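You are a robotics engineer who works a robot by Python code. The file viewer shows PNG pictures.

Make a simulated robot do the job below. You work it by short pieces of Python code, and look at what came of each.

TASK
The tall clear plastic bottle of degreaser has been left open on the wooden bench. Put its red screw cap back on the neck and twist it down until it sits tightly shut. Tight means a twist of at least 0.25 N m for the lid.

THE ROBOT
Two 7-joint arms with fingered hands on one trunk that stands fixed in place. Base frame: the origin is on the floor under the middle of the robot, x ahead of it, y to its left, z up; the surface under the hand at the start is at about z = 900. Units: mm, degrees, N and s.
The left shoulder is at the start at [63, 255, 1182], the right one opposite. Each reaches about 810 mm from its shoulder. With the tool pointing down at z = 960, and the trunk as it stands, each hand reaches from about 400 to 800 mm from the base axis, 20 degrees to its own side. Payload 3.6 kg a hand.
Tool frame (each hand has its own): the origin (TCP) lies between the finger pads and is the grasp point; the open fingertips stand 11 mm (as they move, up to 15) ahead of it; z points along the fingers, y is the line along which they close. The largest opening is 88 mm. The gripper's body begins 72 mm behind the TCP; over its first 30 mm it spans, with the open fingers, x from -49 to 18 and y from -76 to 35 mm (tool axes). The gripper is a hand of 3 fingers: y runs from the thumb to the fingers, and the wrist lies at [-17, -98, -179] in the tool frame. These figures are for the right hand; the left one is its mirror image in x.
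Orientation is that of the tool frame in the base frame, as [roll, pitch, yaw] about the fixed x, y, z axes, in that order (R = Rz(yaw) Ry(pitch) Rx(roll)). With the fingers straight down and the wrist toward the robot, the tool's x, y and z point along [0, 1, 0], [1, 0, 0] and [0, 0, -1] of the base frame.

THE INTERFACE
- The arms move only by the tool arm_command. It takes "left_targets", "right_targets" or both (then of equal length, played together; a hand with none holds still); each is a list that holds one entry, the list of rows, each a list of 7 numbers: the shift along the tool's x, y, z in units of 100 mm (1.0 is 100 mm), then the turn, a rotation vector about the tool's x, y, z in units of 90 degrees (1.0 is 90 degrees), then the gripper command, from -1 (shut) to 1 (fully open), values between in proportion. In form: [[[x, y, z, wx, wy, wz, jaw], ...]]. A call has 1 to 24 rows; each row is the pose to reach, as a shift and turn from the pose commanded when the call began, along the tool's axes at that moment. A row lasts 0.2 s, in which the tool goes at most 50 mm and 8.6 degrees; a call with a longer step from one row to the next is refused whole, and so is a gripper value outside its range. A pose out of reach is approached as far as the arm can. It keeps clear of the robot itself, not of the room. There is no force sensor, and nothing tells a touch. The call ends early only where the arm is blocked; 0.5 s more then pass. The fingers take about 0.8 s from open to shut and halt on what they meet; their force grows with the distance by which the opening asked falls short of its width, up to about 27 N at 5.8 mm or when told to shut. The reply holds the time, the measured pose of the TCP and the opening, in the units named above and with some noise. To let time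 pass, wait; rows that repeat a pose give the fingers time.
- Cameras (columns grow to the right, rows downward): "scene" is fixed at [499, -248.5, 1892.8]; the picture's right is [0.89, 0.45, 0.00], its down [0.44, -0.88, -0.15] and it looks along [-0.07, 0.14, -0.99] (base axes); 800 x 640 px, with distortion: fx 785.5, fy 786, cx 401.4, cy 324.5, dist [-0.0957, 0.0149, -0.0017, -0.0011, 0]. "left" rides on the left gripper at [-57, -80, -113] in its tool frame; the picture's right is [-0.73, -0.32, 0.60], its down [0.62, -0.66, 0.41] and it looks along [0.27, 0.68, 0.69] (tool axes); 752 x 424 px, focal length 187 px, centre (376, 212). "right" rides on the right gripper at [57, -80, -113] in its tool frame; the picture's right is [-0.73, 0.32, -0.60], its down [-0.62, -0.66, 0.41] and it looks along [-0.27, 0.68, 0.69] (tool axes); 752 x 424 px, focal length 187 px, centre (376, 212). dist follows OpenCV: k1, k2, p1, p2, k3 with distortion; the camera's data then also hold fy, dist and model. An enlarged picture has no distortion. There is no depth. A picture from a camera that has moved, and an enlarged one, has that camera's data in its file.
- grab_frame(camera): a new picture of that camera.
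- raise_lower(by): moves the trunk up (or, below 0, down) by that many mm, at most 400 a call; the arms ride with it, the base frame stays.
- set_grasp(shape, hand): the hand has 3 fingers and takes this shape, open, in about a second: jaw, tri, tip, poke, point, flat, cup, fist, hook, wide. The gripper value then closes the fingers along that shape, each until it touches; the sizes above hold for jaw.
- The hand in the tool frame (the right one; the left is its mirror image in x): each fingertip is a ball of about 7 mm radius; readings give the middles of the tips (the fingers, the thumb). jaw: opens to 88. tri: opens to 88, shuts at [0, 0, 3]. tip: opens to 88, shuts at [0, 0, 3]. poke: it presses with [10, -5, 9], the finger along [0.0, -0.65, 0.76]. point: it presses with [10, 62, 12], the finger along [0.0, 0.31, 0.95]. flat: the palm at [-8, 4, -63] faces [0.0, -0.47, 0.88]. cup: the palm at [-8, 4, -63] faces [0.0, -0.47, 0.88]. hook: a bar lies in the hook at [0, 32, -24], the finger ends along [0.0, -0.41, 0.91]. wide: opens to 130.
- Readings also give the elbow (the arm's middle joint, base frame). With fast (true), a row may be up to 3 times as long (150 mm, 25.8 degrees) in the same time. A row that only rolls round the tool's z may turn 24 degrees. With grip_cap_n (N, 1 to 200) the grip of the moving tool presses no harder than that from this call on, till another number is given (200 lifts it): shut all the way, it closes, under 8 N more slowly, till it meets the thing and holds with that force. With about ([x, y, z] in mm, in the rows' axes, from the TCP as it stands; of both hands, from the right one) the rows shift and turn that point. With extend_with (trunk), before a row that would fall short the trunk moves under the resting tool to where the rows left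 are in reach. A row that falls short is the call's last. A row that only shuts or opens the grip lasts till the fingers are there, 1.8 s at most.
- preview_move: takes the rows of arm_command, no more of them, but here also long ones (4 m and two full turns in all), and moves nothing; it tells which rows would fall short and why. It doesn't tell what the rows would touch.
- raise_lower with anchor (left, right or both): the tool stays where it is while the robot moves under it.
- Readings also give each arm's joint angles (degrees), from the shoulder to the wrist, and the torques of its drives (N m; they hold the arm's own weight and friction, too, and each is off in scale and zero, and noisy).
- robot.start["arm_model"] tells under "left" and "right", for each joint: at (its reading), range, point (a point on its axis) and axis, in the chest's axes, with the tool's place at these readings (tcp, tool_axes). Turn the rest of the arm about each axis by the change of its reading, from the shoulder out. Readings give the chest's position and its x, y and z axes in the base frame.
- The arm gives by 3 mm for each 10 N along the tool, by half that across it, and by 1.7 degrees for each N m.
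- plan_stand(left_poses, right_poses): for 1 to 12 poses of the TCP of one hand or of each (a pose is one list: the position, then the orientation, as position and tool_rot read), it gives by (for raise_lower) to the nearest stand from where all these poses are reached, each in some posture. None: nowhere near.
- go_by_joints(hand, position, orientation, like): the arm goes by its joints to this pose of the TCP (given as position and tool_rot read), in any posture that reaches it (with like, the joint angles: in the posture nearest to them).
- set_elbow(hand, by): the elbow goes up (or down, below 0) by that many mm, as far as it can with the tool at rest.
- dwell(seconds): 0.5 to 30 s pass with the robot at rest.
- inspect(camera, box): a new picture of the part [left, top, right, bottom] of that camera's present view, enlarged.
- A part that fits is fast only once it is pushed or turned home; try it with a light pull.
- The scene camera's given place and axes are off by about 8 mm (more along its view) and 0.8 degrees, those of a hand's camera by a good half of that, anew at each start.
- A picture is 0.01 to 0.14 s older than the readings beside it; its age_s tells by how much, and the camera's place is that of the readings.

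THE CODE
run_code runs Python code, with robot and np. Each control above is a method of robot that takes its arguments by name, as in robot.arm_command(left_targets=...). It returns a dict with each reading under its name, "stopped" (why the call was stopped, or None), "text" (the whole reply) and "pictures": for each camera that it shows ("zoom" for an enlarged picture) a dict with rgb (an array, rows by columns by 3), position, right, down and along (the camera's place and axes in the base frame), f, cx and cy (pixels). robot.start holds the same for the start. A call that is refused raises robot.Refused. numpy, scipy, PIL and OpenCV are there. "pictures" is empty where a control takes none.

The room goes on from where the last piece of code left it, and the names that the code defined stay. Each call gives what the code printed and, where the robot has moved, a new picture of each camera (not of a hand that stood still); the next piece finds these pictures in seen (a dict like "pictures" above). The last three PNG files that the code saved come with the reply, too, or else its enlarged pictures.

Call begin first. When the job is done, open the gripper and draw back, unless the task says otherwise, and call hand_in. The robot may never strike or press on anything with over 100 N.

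Request:
begin()

```text
The code runs in /workdir/runs/start0.
t: 0.0
left_position: [413.3, -12.4, 1265.4]
left_tool_rot: [-179.9, -0.2, 90.1]
left_finger_gap: 87.6
left_shape: jaw
left_fingertips: [[-9.8, 51.6, 2.5], [10.4, 50.6, 3.4], [0.2, -51.0, 1.5]]
left_joint angles: [120.5, 6.8, -64.0, 97.4, 79.2, -115.4, 85.3]
left_joint torques: [9.91, 0.74, 5.0, -1.68, -0.31, -0.12, 0.04]
left_elbow: [340.2, 264.5, 1321.3]
right_position: [443.3, -362.4, 1303.9]
right_tool_rot: [-179.9, 0.0, 89.9]
right_finger_gap: 87.4
right_shape: jaw
right_fingertips: [[9.5, 50.9, 3.0], [-10.0, 51.6, 3.2], [-0.1, -50.8, 1.3]]
right_joint angles: [112.7, 58.4, -47.9, 100.2, -97.1, 115.4, -143.8]
right_joint torques: [9.56, -3.82, 3.45, -1.19, -0.28, -0.69, 0.14]
right_elbow: [233.2, -509.5, 1251.2]
trunk travel left (down, up): [-325.0, 432.0]
chest position: [45.7, -0.4, 1182.6]
chest axes: [[0.9935, 0.0001, -0.1136], [0.0, 1.0, 0.0011], [0.1136, -0.0011, 0.9935]]
at 0 s; pictures: scene, right, left
```

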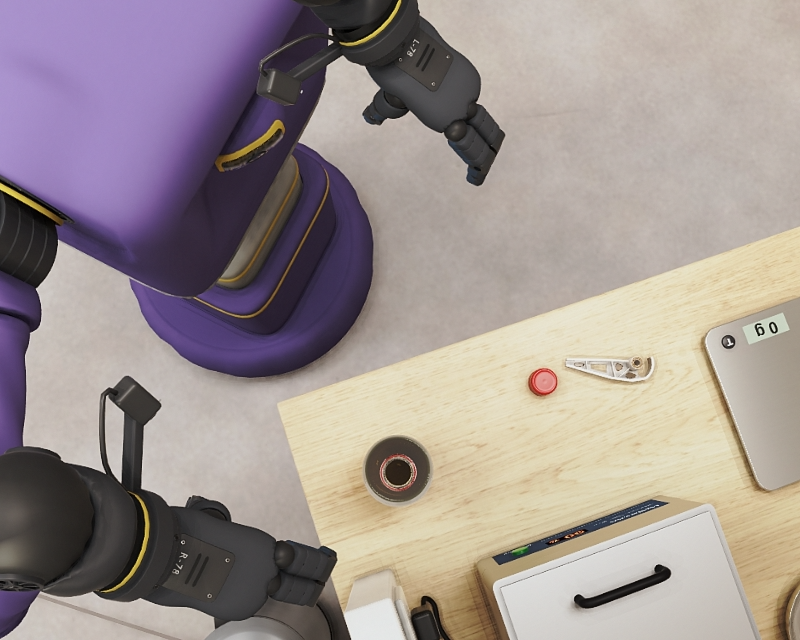

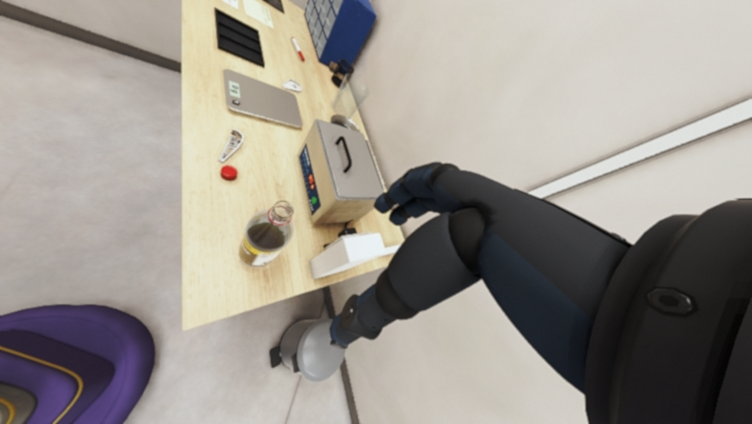

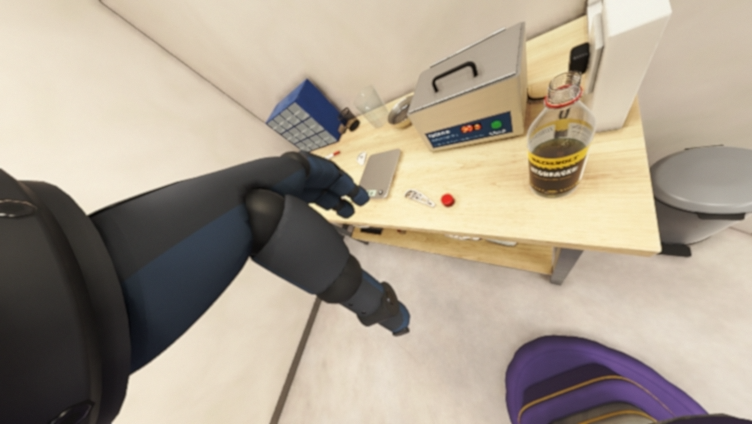

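```python
print(robot.start.keys())
for k,v in robot.start['pictures'].items():
    print(k,{a:b for a,b in v.items() if a!='rgb'})
print(robot.start['arm_model'])
print(robot.start['text'])
r=robot.inspect(camera='scene',box=[340,340,580,530])
z1=r['pictures']['zoom']
print({a:b for a,b in z1.items() if a!='rgb'}, z1['rgb'].shape)
r=robot.inspect(camera='left',box=[420,50,640,230])
z2=r['pictures']['zoom']
r=robot.inspect(camera='right',box=[190,140,330,280])
z3=r['pictures']['zoom']
```

```text
dict_keys(['stopped', 'text', 't', 'left_position', 'left_tool_rot', 'left_finger_gap', 'left_shape', 'left_fingertips', 'left_joint angles', 'left_joint torques', 'left_elbow', 'right_position', 'right_tool_rot', 'right_finger_gap', 'right_shape', 'right_fingertips', 'right_joint angles', 'right_joint torques', 'right_elbow', 'trunk travel left (down, up)', 'chest position', 'chest axes', 'pictures', 'arm_model'])
scene {'position': array([ 499. , -248.5, 1892.8]), 'right': array([0.8948, 0.4464, 0.    ]), 'down': array([ 0.4411, -0.8842, -0.1537]), 'along': array([-0.0686,  0.1375, -0.9881]), 'f': 785.5, 'cx': 401.4, 'cy': 324.5, 'fy': 786.0, 'dist': array([-0.0957,  0.0149, -0.0017, -0.0011,  0.    ]), 'model': 'radial', 'age_s': 0.079}
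right {'position': array([ 364. , -305.3, 1416.3]), 'right': array([ 0.3196, -0.7345,  0.5986]), 'down': array([-0.666 , -0.6235, -0.4095]), 'along': array([ 0.674 , -0.2678, -0.6884]), 'f': 186.9, 'cx': 376.0, 'cy': 212.0, 'age_s': 0.041}
left {'position': array([ 334.9,  -69.6, 1377.1]), 'right': array([-0.3183, -0.7338, -0.6002]), 'down': array([-0.6654,  0.6239, -0.41  ]), 'along': array([ 0.6753,  0.2688, -0.6868]), 'f': 186.9, 'cx': 376.0, 'cy': 212.0, 'age_s': 0.033}
{'left': {'at': [120.47, 6.78, -64.03, 97.41, 79.2, -115.42, 85.28], 'range': [[-66.0, 170.0], [-23.0, 147.0], [-147.0, 147.0], [2.0, 144.0], [-164.0, 164.0], [-115.0, 115.0], [-172.0, 172.0]], 'point': [[16.2, 187.9, 0.4], [16.2, 255.9, 0.3], [96.2, 267.0, 47.6], [278.9, 266.9, 170.8], [280.9, 184.0, 220.5], [233.6, 7.7, 291.6], [271.6, 7.7, 251.8]], 'axis': [[-0.0001, -1.0, 0.0011], [-0.5098, 0.001, 0.8603], [-0.8543, -0.1184, -0.5061], [0.5027, -0.4358, -0.7466], [0.2412, 0.9, -0.363], [-0.7212, -0.084, -0.6876], [-0.6901, -0.0001, 0.7238]], 'slides': [False, False, False, False, False, False, False], 'tcp': [351.5, -9.0, 125.1], 'tool_axes': [[-0.0013, 1.0, -0.0011], [0.9933, 0.0014, 0.1155], [0.1155, -0.0009, -0.9933]]}, 'right': {'at': [112.69, 58.36, -47.95, 100.2, -97.12, 115.39, -143.79], 'range': [[-66.0, 170.0], [-23.0, 147.0], [-147.0, 147.0], [2.0, 144.0], [-164.0, 164.0], [-115.0, 115.0], [-172.0, 172.0]], 'point': [[16.2, -185.2, 0.8], [16.1, -253.3, 0.8], [61.4, -332.9, 20.0], [176.3, -507.5, 89.9], [213.2, -480.6, 175.1], [258.5, -375.8, 334.2], [296.5, -375.8, 294.4]], 'axis': [[-0.0001, -1.0, 0.0011], [0.3886, -0.0011, -0.9214], [0.4833, -0.8512, 0.2048], [-0.814, -0.3508, 0.4629], [0.2315, 0.535, 0.8125], [-0.4278, 0.8061, -0.4089], [0.69, -0.001, -0.7238]], 'slides': [False, False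, False, False, False, False, False], 'tcp': [376.4, -359.3, 167.8], 'tool_axes': [[-0.0002, 1.0, -0.0016], [0.9933, 0.0004, 0.1155], [0.1155, -0.0015, -0.9933]]}}
t: 0.0
left_position: [413.3, -12.4, 1265.4]
left_tool_rot: [-179.9, -0.2, 90.1]
left_finger_gap: 87.6
left_shape: jaw
left_fingertips: [[-9.8, 51.6, 2.5], [10.4, 50.6, 3.4], [0.2, -51.0, 1.5]]
left_joint angles: [120.5, 6.8, -64.0, 97.4, 79.2, -115.4, 85.3]
left_joint torques: [9.91, 0.74, 5.0, -1.68, -0.31, -0.12, 0.04]
left_elbow: [340.2, 264.5, 1321.3]
right_position: [443.3, -362.4, 1303.9]
right_tool_rot: [-179.9, 0.0, 89.9]
right_finger_gap: 87.4
right_shape: jaw
right_fingertips: [[9.5, 50.9, 3.0], [-10.0, 51.6, 3.2], [-0.1, -50.8, 1.3]]
right_joint angles: [112.7, 58.4, -47.9, 100.2, -97.1, 115.4, -143.8]
right_joint torques: [9.56, -3.82, 3.45, -1.19, -0.28, -0.69, 0.14]
right_elbow: [233.2, -509.5, 1251.2]
trunk travel left (down, up): [-325.0, 432.0]
chest position: [45.7, -0.4, 1182.6]
chest axes: [[0.9935, 0.0001, -0.1136], [0.0, 1.0, 0.0011], [0.1136, -0.0011, 0.9935]]
{'position': array([ 499. , -248.5, 1892.8]), 'right': array([0.8948, 0.4464, 0.    ]), 'down': array([ 0.4411, -0.8842, -0.1537]), 'along': array([-0.0686,  0.1375, -0.9881]), 'f': 2586.9, 'cx': 203.6, 'cy': -48.4, 'age_s': 0.079} (640, 800, 3)
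at 0 s; pictures: 002_zoom.png, 003_zoom.png, 004_zoom.png
```

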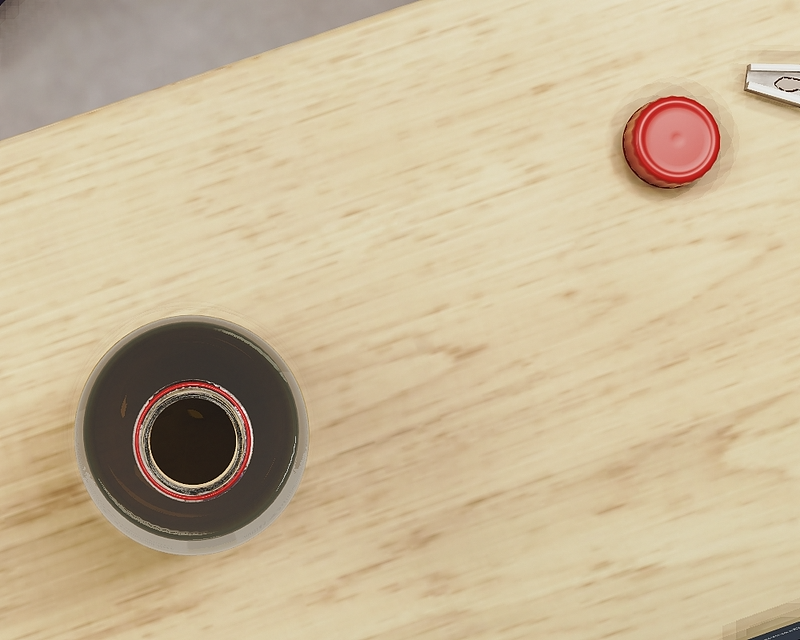

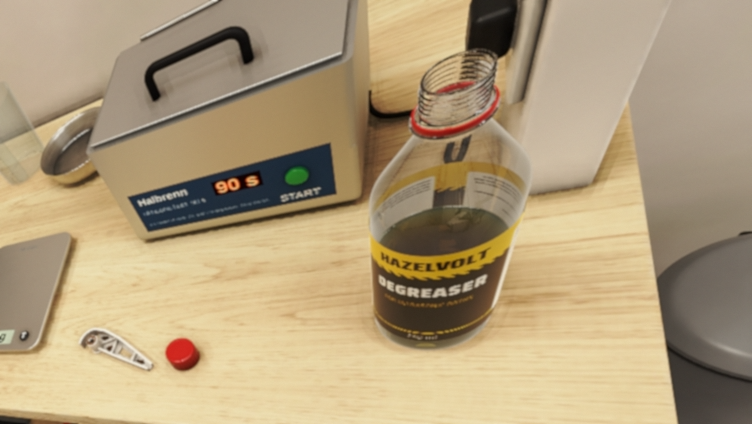

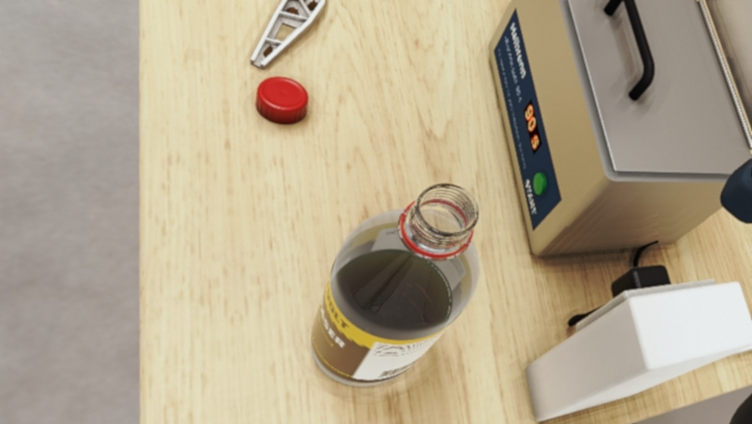

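```python
from scipy.spatial.transform import Rotation as Rot
from PIL import Image, ImageDraw
import cv2
np.set_printoptions(precision=2,suppress=True)
def ray(p,u,v):
    d=p['along']+p['right']*(u-p['cx'])/p['f']+p['down']*(v-p['cy'])/p['f']
    return np.array(p['position'],float),d/np.linalg.norm(d)
def tri(*rays):
    A=np.zeros((3,3));b=np.zeros(3)
    for o,d in rays:
        M=np.eye(3)-np.outer(d,d);A+=M;b+=M@o
    x=np.linalg.solve(A,b)
    return x,[float(np.linalg.norm(np.cross(x-o,d))) for o,d in rays]
def atz(r,z):
    o,d=r;return o+d*(z-o[2])/d[2]
def proj(p,X):
    d=np.asarray(X,float)-p['position'];w=d@p['along']
    return np.stack([p['cx']+p['f']*(d@p['right'])/w,p['cy']+p['f']*(d@p['down'])/w],-1)
print('neck',tri(ray(z1,194,440),ray(z2,458,72),ray(z3,447,209)))
print('ring',tri(ray(z1,193,440),ray(z2,455,111),ray(z3,437,230)))
print('cap',tri(ray(z1,676,138),ray(z2,181,350),ray(z3,283,94)))
print('captop',atz(ray(z1,676,138),915))
for z in (z2,z3): print({a:b for a,b in z.items() if a!='rgb'})
# table corner
S=robot.start['pictures']
def ray_s(p,u,v):
    K=np.array([[p['f'],0,p['cx']],[0,p['fy'],p['cy']],[0,0,1]])
    q=cv2.undistortPoints(np.array([[[u,v]]],float),K,p['dist'])[0,0]
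    d=p['along']+p['right']*q[0]+p['down']*q[1]
    return p['position'],d/np.linalg.norm(d)
print('corner',tri(ray_s(S['scene'],278,404),ray(S['right'],183,330),ray(S['left'],661,252)))
```

```text
neck (array([ 509.72, -272.54, 1153.94]), [2.864156044923988, 6.762065115152524, 5.7381957390493685])
ring (array([ 509.87, -273.52, 1129.79]), [3.037453892366783, 6.809121028786071, 5.758117228319785])
cap (array([ 622.65, -100.89,  940.41]), [3.0044462404216157, 8.367926353169441, 6.654941636799705])
captop [622.88 -96.52 915.  ]
{'position': array([ 334.9,  -69.6, 1377.1]), 'right': array([-0.32, -0.73, -0.6 ]), 'down': array([-0.67,  0.62, -0.41]), 'along': array([ 0.68,  0.27, -0.69]), 'f': 440.3, 'cx': 13.2, 'cy': 381.6, 'age_s': 0.033}
{'position': array([ 364. , -305.3, 1416.3]), 'right': array([ 0.32, -0.73,  0.6 ]), 'down': array([-0.67, -0.62, -0.41]), 'along': array([ 0.67, -0.27, -0.69]), 'f': 566.2, 'cx': 727.3, 'cy': 218.1, 'age_s': 0.041}
corner (array([ 341.49, -271.23,  906.97]), [4.344458963007022, 3.45409570196378, 6.96726550750826])
at 0 s; pictures: none, as the robot has not moved
```

```python
from scipy.optimize import least_squares
AM=robot.start['arm_model']
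last=dict(robot.start)
def RR(rpy): return Rot.from_euler('xyz',rpy,degrees=True).as_matrix()
def rpy(R): return Rot.from_matrix(R).as_euler('xyz',degrees=True)
def pose(h,r=None):
    r=r or last
    return np.array(r[h+'_position'],float),RR(r[h+'_tool_rot'])
def fk(h,q,chest=None):
    m=AM[h]; R=np.eye(3); t=np.zeros(3); pts=[]; axs=[]
    for i in range(7):
        p=np.array(m['point'][i]); a=np.array(m['axis'][i]); a=a/np.linalg.norm(a)
        pts.append(R@p+t); axs.append(R@a)
        Ri=Rot.from_rotvec(a*np.radians(q[i]-m['at'][i])).as_matrix()
        t=R@(p-Ri@p)+t; R=R@Ri
    tcp=R@np.array(m['tcp'])+t; T=R@np.array(m['tool_axes']).T
    cp,cR=chest or (np.array(last['chest position']),np.array(last['chest axes']).T)
    return cR@tcp+cp,cR@T,np.array(pts)@cR.T+cp,np.array(axs)@cR.T
print(fk('right',last['right_joint angles']))
def ik(h,p,R,q0,chest=None,w=0.01):
    rg=np.array(AM[h]['range'])
    def f(q):
        a,b,_,_=fk(h,q,chest)
        return np.r_[a-p,200*Rot.from_matrix(b@R.T).as_rotvec(),w*(q-q0)]
    s=least_squares(f,np.clip(q0,rg[:,0]+1e-3,rg[:,1]-1e-3),bounds=(rg[:,0],rg[:,1]))
    return s.x,np.linalg.norm(s.fun[:6])
def Rdown(yaw): return RR([180,0,yaw])
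sc=S['scene']
for n,uv in dict(clean_fl=(476,566),clean_fr=(665,497),white1=(352,585),white2=(390,570),brk=(566,362),edge=(800,228),corner=(278,404),scale=(705,338)).items():
    print(n,atz(ray_s(sc,*uv),900),atz(ray_s(sc,*uv),1050))
print('cleaner top near-right corner',tri(ray(z2,352,57),ray(z3,607,177),ray_s(sc,494,584)))
print('white top',tri(ray(z3,629,300),ray_s(sc,388,600)))
```

```text
(array([ 438.48, -360.11, 1306.4 ]), array([[-0.,  1.,  0.],
       [ 1.,  0.,  0.],
       [ 0.,  0., -1.]]), array([[  61.89, -185.6 , 1181.35],
       [  61.79, -253.7 , 1181.29],
       [ 108.92, -333.35, 1195.12],
       [ 230.86, -508.12, 1251.32],
       [ 277.14, -481.38, 1331.87],
       [ 340.14, -376.89, 1485.03],
       [ 373.4 , -376.82, 1441.19]]), array([[ 0.  , -1.  ,  0.  ],
       [ 0.28, -0.  , -0.96],
       [ 0.5 , -0.85,  0.15],
       [-0.76, -0.35,  0.55],
       [ 0.32,  0.53,  0.78],
       [-0.47,  0.81, -0.36],
       [ 0.6 ,  0.  , -0.8 ]]))
clean_fl [ 647.17 -339.06  900.  ] [ 624.78 -325.38 1050.  ]
clean_fr [ 824.93 -158.86  900.  ] [ 775.68 -172.41 1050.  ]
white1 [ 520.59 -427.67  900.  ] [ 517.33 -400.6  1050.  ]
white2 [ 554.24 -390.47  900.  ] [ 545.9  -369.02 1050.  ]
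brk [639.71 -59.94 900.  ] [ 618.45  -88.43 1050.  ]
edge [850.45 245.04 900.  ] [ 797.35  170.47 1050.  ]
corner [ 335.97 -270.89  900.  ] [ 360.61 -267.5  1050.  ]
scale [790.19  49.24 900.  ] [ 746.19    4.25 1050.  ]
cleaner top near-right corner (array([ 645.08, -330.57, 1085.05]), [5.968789518579784, 4.992253351356087, 1.4919819283850808])
white top (array([ 553.75, -388.23, 1106.95]), [0.7826776730608866, 0.7826776730606803])
at 0 s; pictures: none, as the robot has not moved
```

```python
cp0=np.array(last['chest position']); cR0=np.array(last['chest axes']).T
def scan(h,p,R,chest,n=12):
    rg=np.array(AM[h]['range']); sols=[]
    rs=np.random.RandomState(0)
    for i in range(n):
        q0=rg[:,0]+(rg[:,1]-rg[:,0])*rs.rand(7) if i else np.array(last[h+'_joint angles'])
        q,e=ik(h,p,R,q0,chest,w=0.001)
        if e<1: sols.append(q)
    return sols
for dz in (0,100,200):
    ch=(cp0+[0,0,dz],cR0)
    out=[]
    q=np.array(last['right_joint angles'])
    for yaws in (range(90,250,20),range(70,-60,-20)):
        q=np.array(last['right_joint angles'])
        for yaw in yaws:
            q,e=ik('right',np.array([510,-272,1150.]),Rdown(yaw),q,ch)
            print(dz,yaw,round(e,1),q.round(0),fk('right',q,ch)[2][3].round(0))
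```

```text
0 90 0.0 [  93.   54.  -57.  113. -111.   97. -130.] [ 265. -492. 1185.]
0 110 0.0 [  90.   56.  -53.  109. -102.   89. -152.] [ 255. -501. 1177.]
0 130 8.4 [  93.   58.  -57.  104.  -90.   83. -172.] [ 249. -505. 1185.]
0 150 68.5 [  90.   56.  -53.  108.  -90.   86. -172.] [ 258. -498. 1177.]
0 170 127.7 [  80.   46.  -35.  109.  -90.  101. -172.] [ 289. -466. 1141.]
0 190 179.7 [  75.   35.  -20.  107.  -83.  115. -172.] [ 316. -423. 1111.]
0 210 229.7 [  74.   32.  -18.  106.  -72.  115. -172.] [ 321. -413. 1104.]
0 230 276.1 [  70.   27.  -13.  104.  -57.  115. -172.] [ 327. -390. 1084.]
0 70 0.0 [  95.   49.  -60.  113. -118.  109. -110.] [ 284. -475. 1192.]
0 50 0.0 [ 106.   46.  -74.  110. -115.  115.  -88.] [ 293. -460. 1230.]
0 30 0.0 [ 121.   41.  -95.  104. -103.  115.  -66.] [ 294. -437. 1284.]
0 10 0.0 [ 129.   34. -108.   96.  -90.  115.  -49.] [ 297. -406. 1322.]
0 -10 0.0 [ 133.   27. -119.   86.  -77.  115.  -35.] [ 302. -372. 1345.]
0 -30 0.0 [ 136.   20. -129.   76.  -63.  115.  -23.] [ 306. -341. 1357.]
0 -50 0.0 [ 136.   14. -141.   66.  -46.  115.  -14.] [ 311. -313. 1362.]
100 90 0.0 [  81.   59.  -62.  119. -121.   86. -125.] [ 242. -507. 1245.]
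100 110 0.0 [  79.   62.  -59.  115. -110.   75. -149.] [ 228. -517. 1244.]
100 130 7.0 [ 105.   65.  -92.  110.  -90.   58. -172.] [ 218. -525. 1304.]
100 150 63.6 [ 134.   60. -129.  117.  -90.   40. -172.] [ 214. -512. 1374.]
100 170 112.0 [ 145.   51. -147.  122. -100.   24. -172.] [ 218. -488. 1420.]
100 190 157.0 [ 142.   49. -147.  125. -114.   20. -172.] [ 232. -478. 1420.]
100 210 198.9 [ 138.   46. -147.  125. -130.   14. -172.] [ 247. -469. 1414.]
100 230 112.9 [ 106.   19. -147.   26. -164. -115. -129.] [ 361. -343. 1310.]
100 70 0.0 [  82.   53.  -64.  119. -127.  100. -105.] [ 266. -489. 1244.]
100 50 0.0 [  83.   47.  -65.  116. -130.  114.  -87.] [ 291. -464. 1241.]
100 30 0.0 [ 101.   44.  -87.  110. -117.  115.  -62.] [ 307. -448. 1303.]
100 10 0.0 [ 111.   38. -101.  102. -103.  115.  -42.] [ 319. -421. 1343.]
100 -10 0.0 [ 116.   32. -109.   92.  -89.  115.  -26.] [ 329. -395. 1365.]
100 -30 0.0 [ 118.   27. -115.   82.  -77.  115.  -12.] [ 336. -374. 1375.]
100 -50 0.0 [ 118.   25. -119.   73.  -65.  115.    0.] [ 341. -360. 1377.]
200 90 0.0 [  69.   60.  -67.  119. -133.   75. -121.] [ 227. -510. 1309.]
200 110 0.0 [  69.   63.  -67.  115. -121.   62. -147.] [ 214. -520. 1316.]
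200 130 1.6 [ 119.   60. -129.  109.  -90.   31. -172.] [ 231. -512. 1433.]
200 150 48.2 [ 130.   52. -147.  113.  -97.   19. -172.] [ 245. -490. 1476.]
200 170 92.1 [ 129.   51. -147.  116. -111.   16. -172.] [ 253. -484. 1473.]
200 190 133.9 [ 126.   49. -147.  117. -127.   12. -172.] [ 263. -478. 1466.]
200 210 87.2 [  86.   15. -147.    2. -164. -115. -125.] [ 358. -321. 1305.]
200 230 109.8 [  87.   15. -147.    5. -164. -115. -138.] [ 359. -319. 1308.]
200 70 0.0 [  70.   54.  -69.  119. -140.   90. -101.] [ 249. -492. 1301.]
200 50 0.0 [  70.   48.  -68.  116. -142.  106.  -84.] [ 274. -466. 1290.]
200 30 0.0 [  77.   43.  -76.  110. -136.  115.  -64.] [ 299. -444. 1307.]
200 10 0.0 [  91.   38.  -92.  102. -119.  115.  -41.] [ 324. -423. 1354.]
200 -10 0.0 [  96.   33.  -99.   92. -104.  115.  -23.] [ 339. -401. 1376.]
200 -30 0.0 [  98.   30. -103.   82.  -92.  115.   -9.] [ 347. -383. 1385.]
200 -50 0.0 [  99.   28. -104.   73.  -81.  115.    5.] [ 352. -373. 1385.]
at 0 s; pictures: none, as the robot has not moved
```

```python
JAW={'left':1.0,'right':1.0}
def upd(r):
    global last
    if 'right_position' in r: last=dict(r)
    if r.get('stopped'): print('STOPPED:',r['stopped'])
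    return r
def mkrows(h,p,R,jaw,step=30,astep=6,n=None):
    p0,R0=pose(h)
    d=R0.T@(np.asarray(p,float)-p0); w=Rot.from_matrix(R0.T@R).as_rotvec(degrees=True)
    n=n or max(1,int(np.ceil(max(np.linalg.norm(d)/step,np.linalg.norm(w)/astep))))
    return [[*map(float,d*(i/n)/100),*map(float,w*(i/n)/90),float(jaw)] for i in range(1,n+1)]
def move(h,p=None,R=None,jaw=None,step=30,astep=6,hold=1,**kw):
    p0,R0=pose(h)
    p=p0 if p is None else np.asarray(p,float); R=R0 if R is None else R
    if jaw is not None: JAW[h]=jaw
    for k in range(6):
        rows=mkrows(h,p,R,JAW[h],step,astep)
        fin=len(rows)<=24-hold
        rows=(rows+[rows[-1]]*hold) if fin else rows[:22]
        r=upd(robot.arm_command(**{h+'_targets':[rows]},**kw))
        if fin or r['stopped']: break
    return r
def prev(h,p,R):
    return robot.preview_move(**{h+'_targets':[mkrows(h,p,R,JAW[h],100,20)]})['text']
def st(h):
    print(h,last[h+'_position'],last[h+'_tool_rot'],'gap',last[h+'_finger_gap'],'q',last[h+'_joint angles'],'elbow',last[h+'_elbow'])
def zoom_at(cam,X,half=60):
    p=robot.grab_frame(camera=cam)['pictures'][cam]
    u,v=proj(p,X); H,W=p['rgb'].shape[:2]
    hw=half*W/H
    u=min(max(u,hw),W-hw); v=min(max(v,half),H-half)
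    r=robot.inspect(camera=cam,box=[int(u-hw),int(v-half),int(u+hw),int(v+half)])
    z=dict(r['pictures']['zoom']); z['cam']=cam
    return z
def save(name,*ims,cols=2):
    ims=[i['rgb'] if isinstance(i,dict) else i for i in ims]
    H=max(i.shape[0] for i in ims);W=max(i.shape[1] for i in ims)
    cols=min(cols,len(ims)); rows=(len(ims)+cols-1)//cols
    o=np.zeros((H*rows,W*cols,3),np.uint8)
    for k,i in enumerate(ims): o[(k//cols)*H:(k//cols)*H+i.shape[0],(k%cols)*W:(k%cols)*W+i.shape[1]]=i[...,:3]
    Image.fromarray(o).save(name)
NECK=np.array([510,-272,1150.]); CAP=np.array([623,-98,915.])
views=[]
def take(h):
    v=dict(h=h,pose=pose(h),neck=zoom_at(h,NECK,45),cap=zoom_at(h,CAP,45),mid=zoom_at(h,[600,-200,950],110))
    views.append(v); return v
r=upd(robot.raise_lower(by=100)); print(r['text'])
v=take('right'); v2=take('left')
save('a.png',v['neck'],v['cap'],v['mid'],v2['mid'])
```

```text
t: 1.8
left_position: [414.9, -11.0, 1363.5]
left_tool_rot: [-179.8, -0.3, 90.1]
left_finger_gap: 87.6
left_shape: jaw
left_fingertips: [[-9.8, 51.6, 2.5], [10.4, 50.6, 3.4], [0.2, -51.0, 1.5]]
left_joint angles: [114.6, 6.0, -63.2, 93.7, 74.9, -115.4, 80.6]
left_joint torques: [11.42, 1.22, 5.53, -1.69, -0.19, -0.2, -0.07]
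left_elbow: [325.5, 262.3, 1412.2]
right_position: [444.5, -363.2, 1402.1]
right_tool_rot: [-179.8, -0.1, 89.9]
right_finger_gap: 87.4
right_shape: jaw
right_fingertips: [[9.5, 50.9, 3.0], [-10.0, 51.6, 3.2], [-0.1, -50.8, 1.3]]
right_joint angles: [108.3, 55.9, -48.5, 96.0, -100.4, 114.0, -146.4]
right_joint torques: [10.36, -4.37, 3.93, -0.7, -0.2, -0.58, 0.21]
right_elbow: [222.1, -502.2, 1353.3]
trunk travel left (down, up): [-425.0, 332.0]
chest position: [24.0, -1.5, 1282.6]
chest axes: [[0.9985, 0.0001, -0.0544], [0.0, 1.0, 0.0013], [0.0544, -0.0013, 0.9985]]
at 2 s; pictures: scene, right, left, a.png
```

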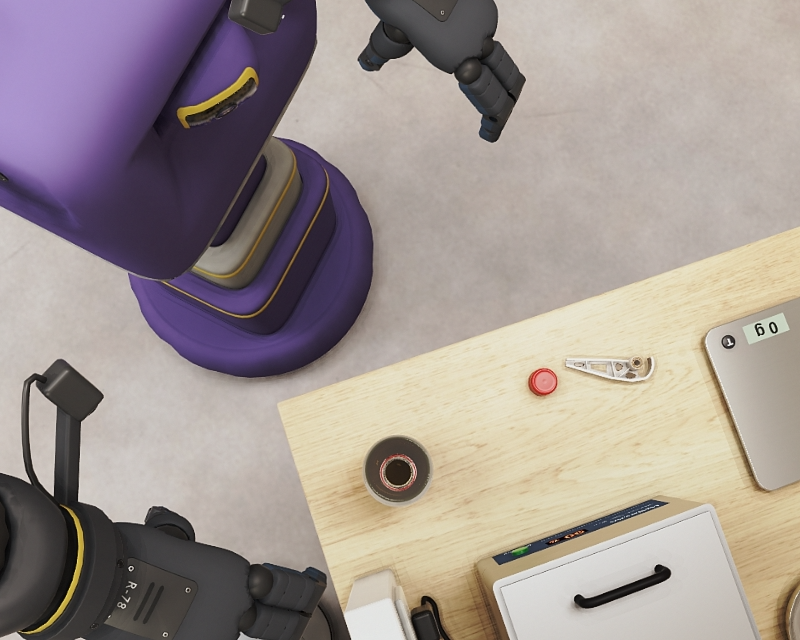

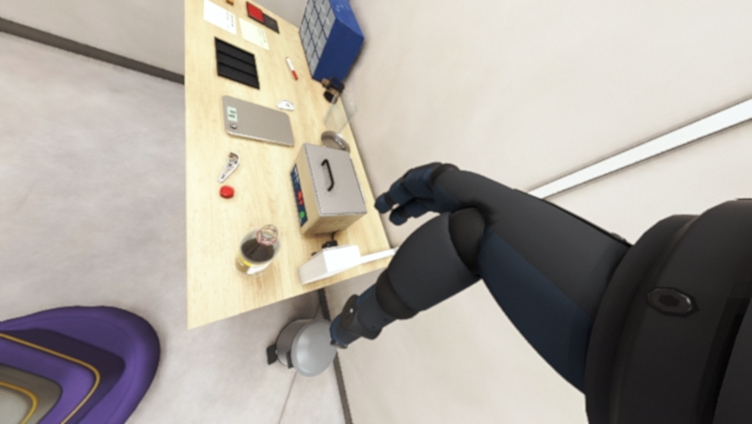

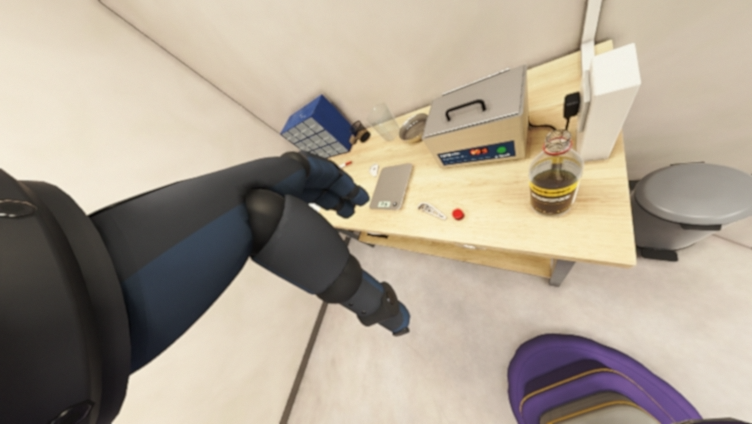

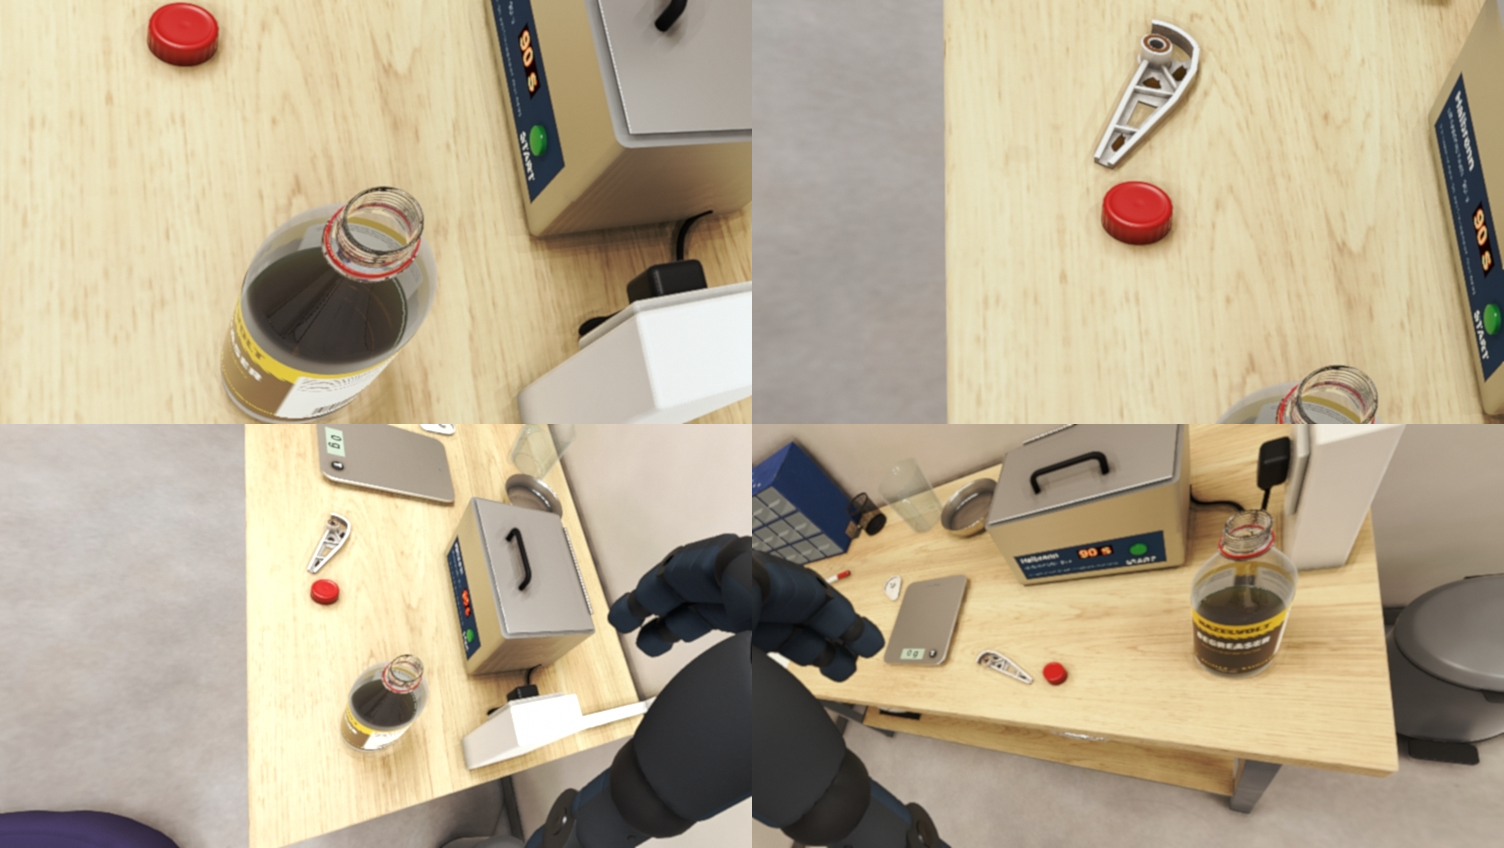

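```python
for p,yaw in [((430,-40,1250),65),((480,40,1180),35),((400,170,1200),70)]:
    print(prev('left',p,Rdown(yaw)))
    r=move('left',p,Rdown(yaw)); st('left'); robot.dwell(seconds=0.5); upd(robot.dwell(seconds=0.5)); take('left')
for p,yaw in [((470,-330,1270),90),((520,-300,1250),118),((500,-260,1240),50),((560,-200,1250),80)]:
    print(prev('right',p,Rdown(yaw)))
    r=move('right',p,Rdown(yaw)); st('right'); upd(robot.dwell(seconds=0.5)); take('right')
save('a.png',*[v['mid'] for v in views[2:]])
save('b.png',*[v['neck'] for v in views[2:]])
```

```text
every row is in reach
left fingertips at the last pose, as now bent (base frame): [[470.0, -71.0, 1250.0], [478.0, -53.0, 1250.0], [382.0, -19.0, 1252.0]]
left [427.9, -41.2, 1253.3] [179.9, 0.1, 64.8] gap 87.6 q [106.7, 13.2, -76.1, 104.8, 72.9, -88.2, 66.7] elbow [340.1, 298.9, 1361.7]
every row is in reach
left fingertips at the last pose, as now bent (base frame): [[501.0, -7.0, 1177.0], [517.0, 5.0, 1177.0], [450.0, 83.0, 1178.0]]
left [479.1, 44.9, 1182.5] [179.7, -0.2, 35.2] gap 87.6 q [92.0, 31.1, -74.0, 103.8, 81.0, -69.7, 18.6] elbow [320.9, 396.7, 1286.7]
every row is in reach
left fingertips at the last pose, as now bent (base frame): [[445.0, 139.0, 1194.0], [452.0, 158.0, 1194.0], [353.0, 184.0, 1196.0]]
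left [398.6, 164.8, 1197.1] [-179.7, -0.2, 69.9] gap 87.6 q [97.7, 53.3, -73.7, 133.7, 73.8, -84.5, 60.6] elbow [246.3, 485.9, 1306.5]
every row is in reach
right fingertips at the last pose, as now bent (base frame): [[519.0, -318.0, 1268.0], [519.0, -338.0, 1268.0], [417.0, -328.0, 1270.0]]
right [470.6, -327.8, 1274.5] [-179.9, -0.1, 89.9] gap 87.4 q [97.2, 64.1, -60.8, 112.4, -103.0, 94.4, -135.7] elbow [200.1, -522.2, 1306.6]
every row is in reach
right fingertips at the last pose, as now bent (base frame): [[558.0, -267.0, 1244.0], [567.0, -285.0, 1244.0], [472.0, -324.0, 1246.0]]
right [518.4, -300.7, 1246.6] [-179.9, 0.0, 118.4] gap 87.4 q [91.3, 57.9, -60.0, 98.7, -94.3, 82.1, -168.5] elbow [227.9, -507.5, 1291.8]
every row is in reach
right fingertips at the last pose, as now bent (base frame): [[544.0, -285.0, 1237.0], [531.0, -300.0, 1237.0], [460.0, -227.0, 1239.0]]
right [499.5, -260.8, 1240.2] [179.6, 0.1, 49.7] gap 87.4 q [109.2, 44.8, -84.2, 108.7, -111.6, 109.7, -84.4] elbow [274.7, -454.1, 1353.4]
every row is in reach
right fingertips at the last pose, as now bent (base frame): [[611.0, -198.0, 1247.0], [607.0, -218.0, 1247.0], [509.0, -190.0, 1249.0]]
right [559.2, -199.8, 1249.6] [-179.8, -0.2, 79.8] gap 87.4 q [108.5, 38.4, -85.1, 95.9, -110.3, 88.8, -113.7] elbow [288.7, -426.3, 1358.6]
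at 22 s; pictures: scene, right, left, a.png, b.png
```

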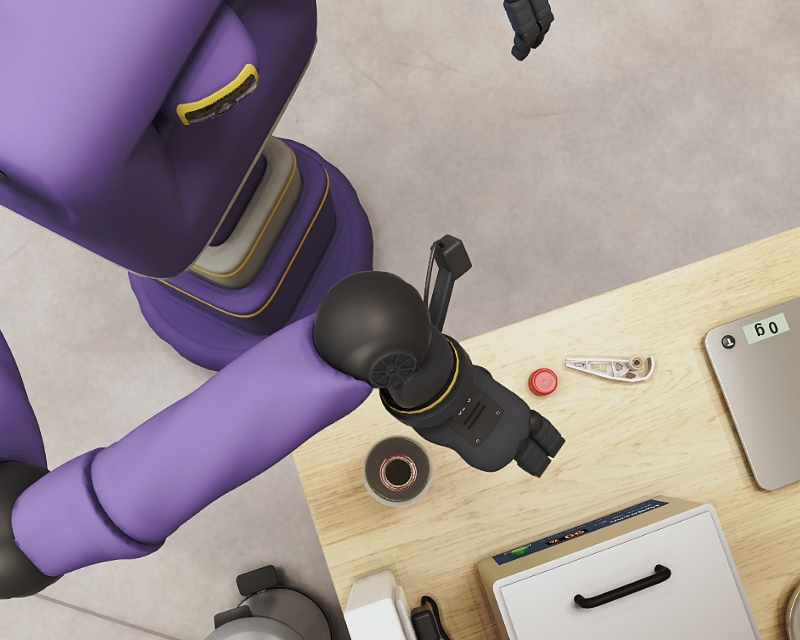

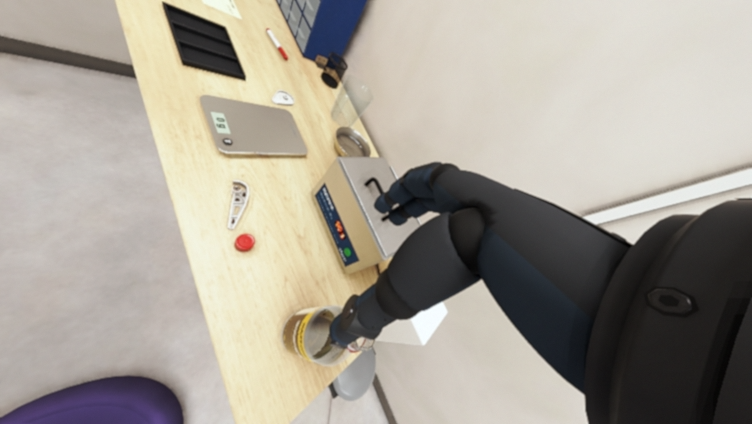

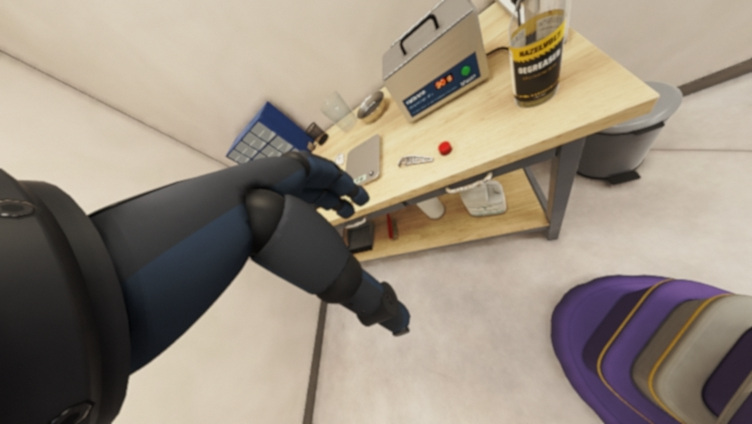

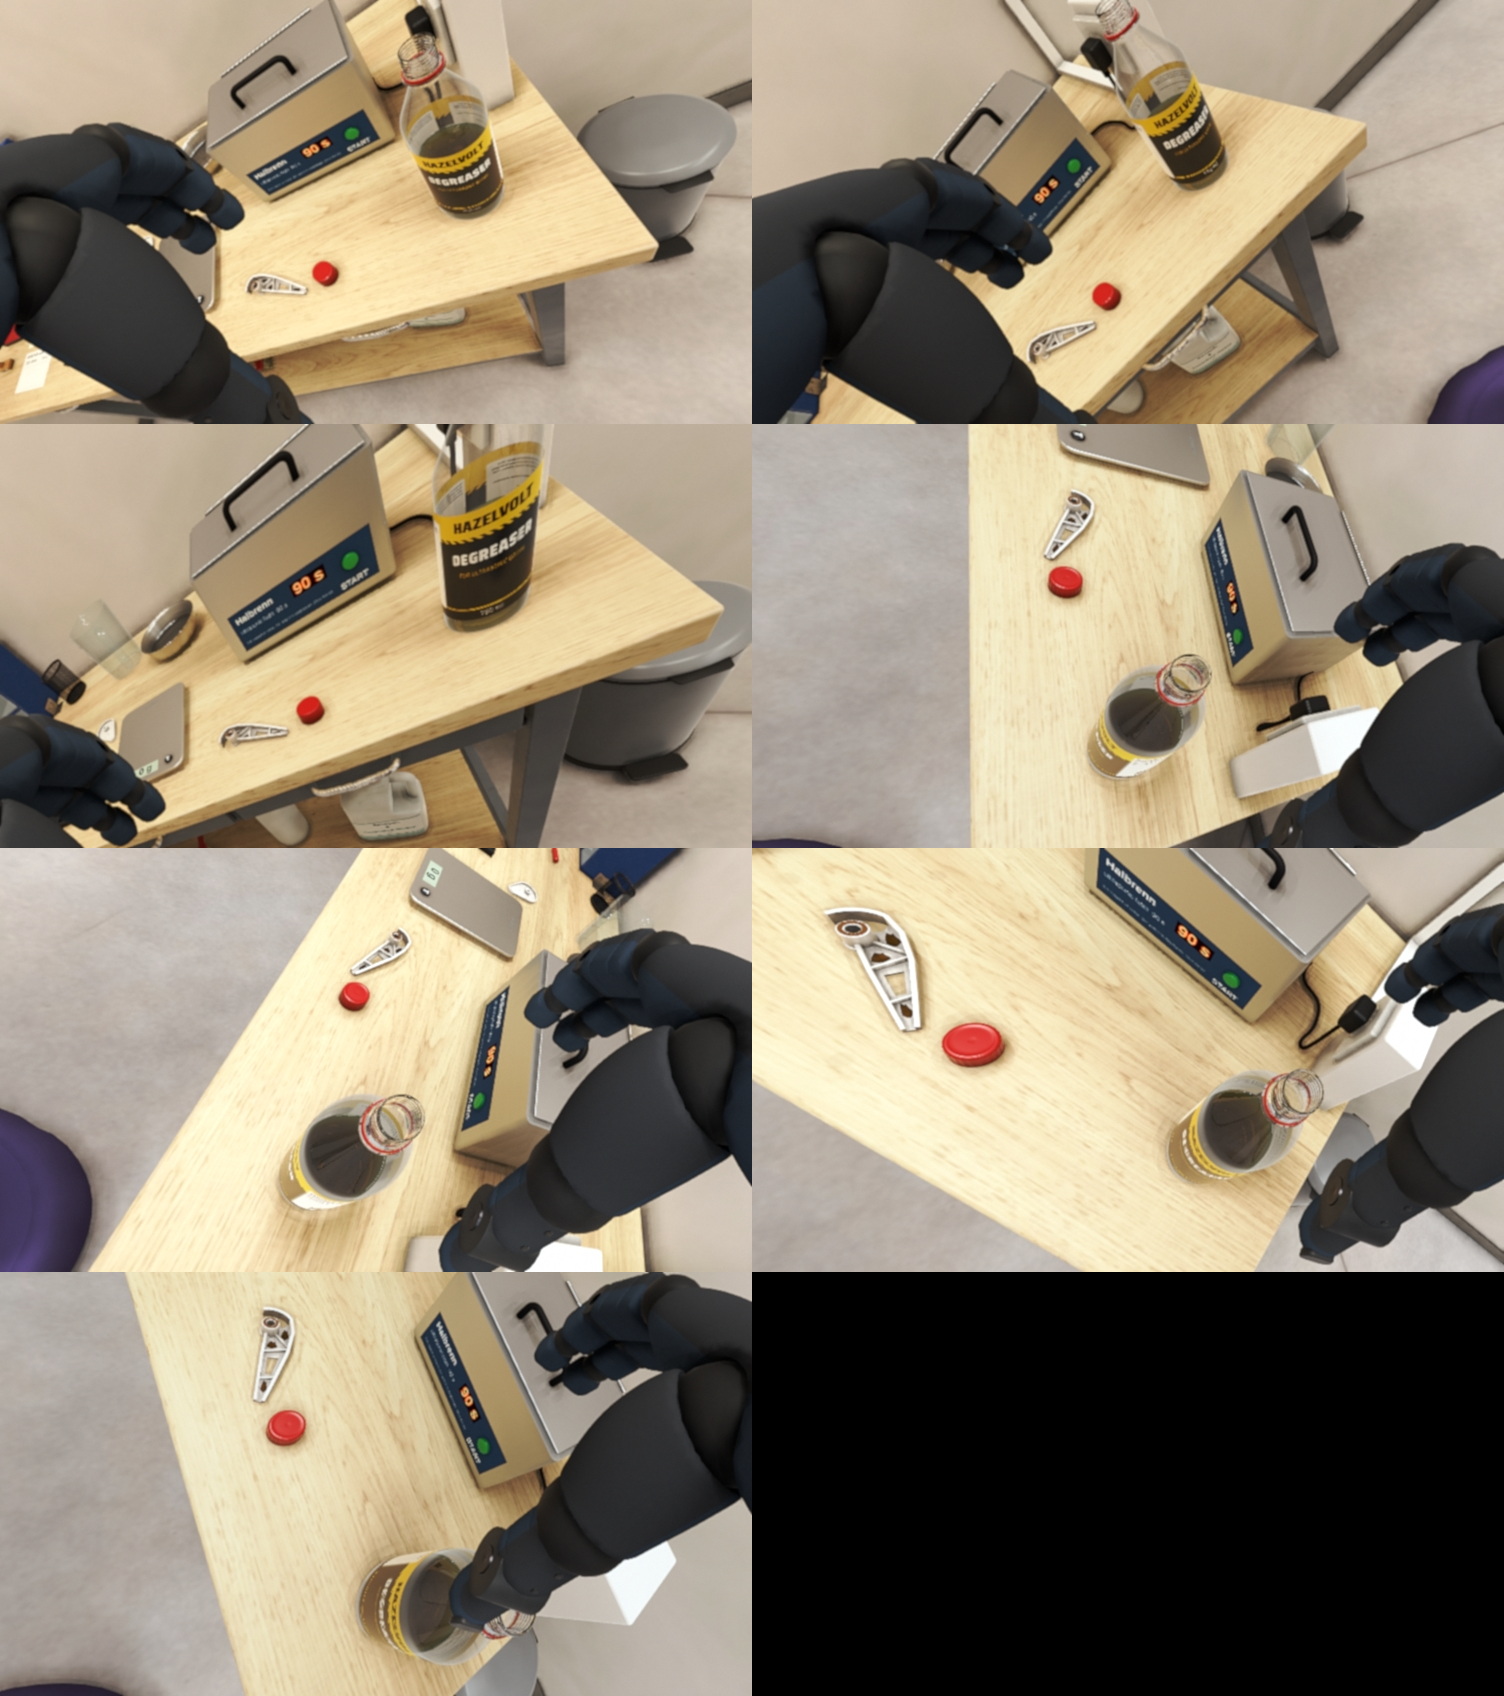

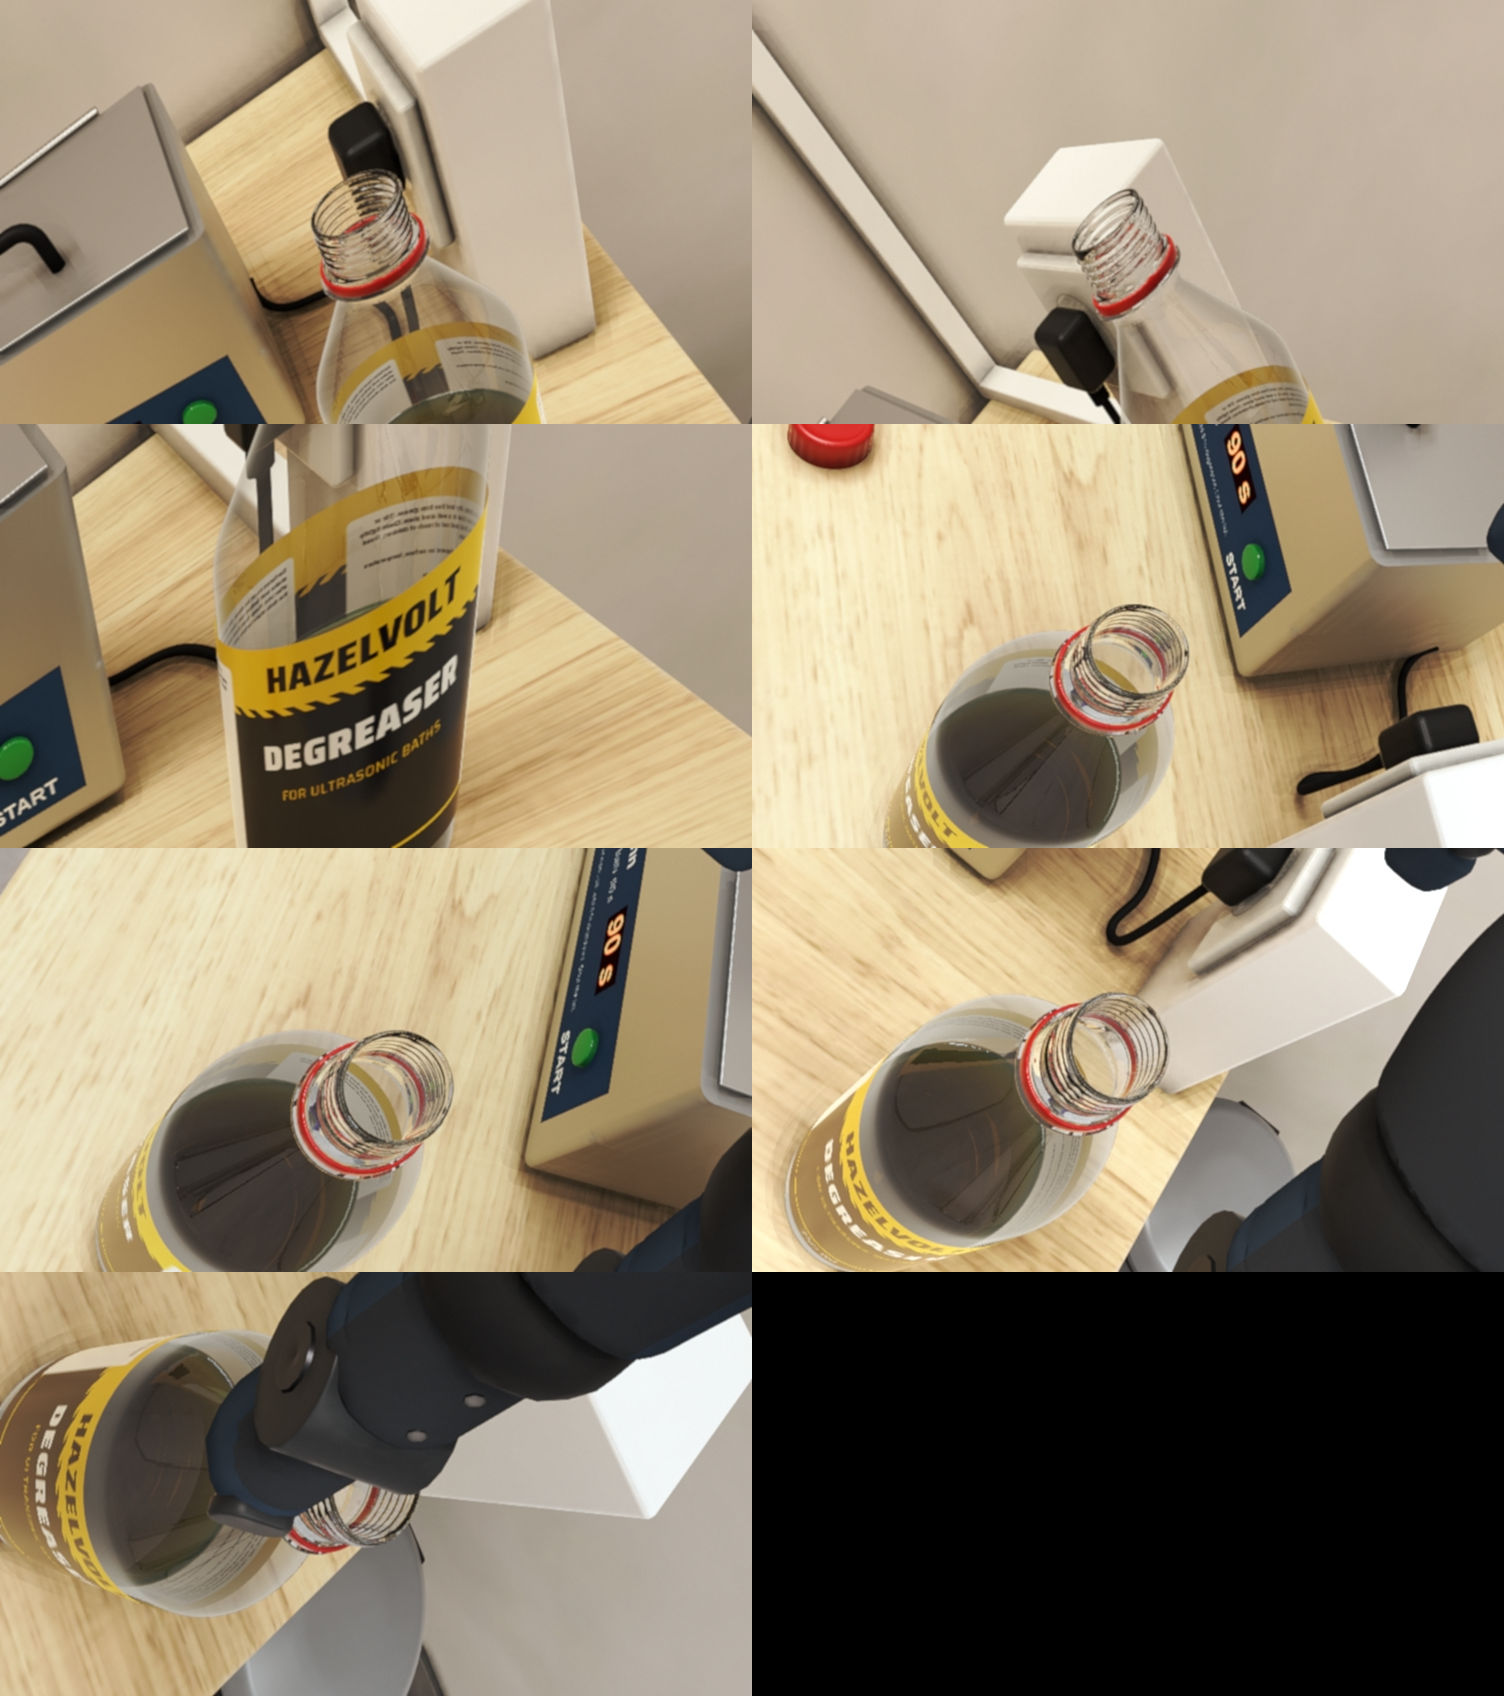

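```python
allimgs=[]
for i,v in enumerate(views):
    for k in ('neck','cap','mid'): allimgs.append((i,k,v[k]))
z1['cam']='scene'; z2['cam']='left'; z3['cam']='right'
zs=dict(robot.inspect(camera='scene',box=[420,280,720,520])['pictures']['zoom']); zs['cam']='scene'
X0,Y0,RES,NX,NY=380,-400,0.5,900,1000
gx,gy=np.meshgrid(X0+RES*np.arange(NX),Y0+RES*np.arange(NY))
G=np.stack([gx,gy,np.full_like(gx,900)],-1)
def rect(p):
    uv=proj(p,G.reshape(-1,3)).reshape(NY,NX,2).astype(np.float32)
    return cv2.remap(p['rgb'],uv[...,0],uv[...,1],cv2.INTER_LINEAR)
rs_=[rect(zs),rect(z1)]+[rect(v['cap']) for v in views]+[rect(z3)]
save('a.png',*[cv2.resize(r,(450,500)) for r in rs_],cols=4)
save('b.png',*[v['cap'] for v in views],cols=2)
```

```text
at 22 s; pictures: a.png
```

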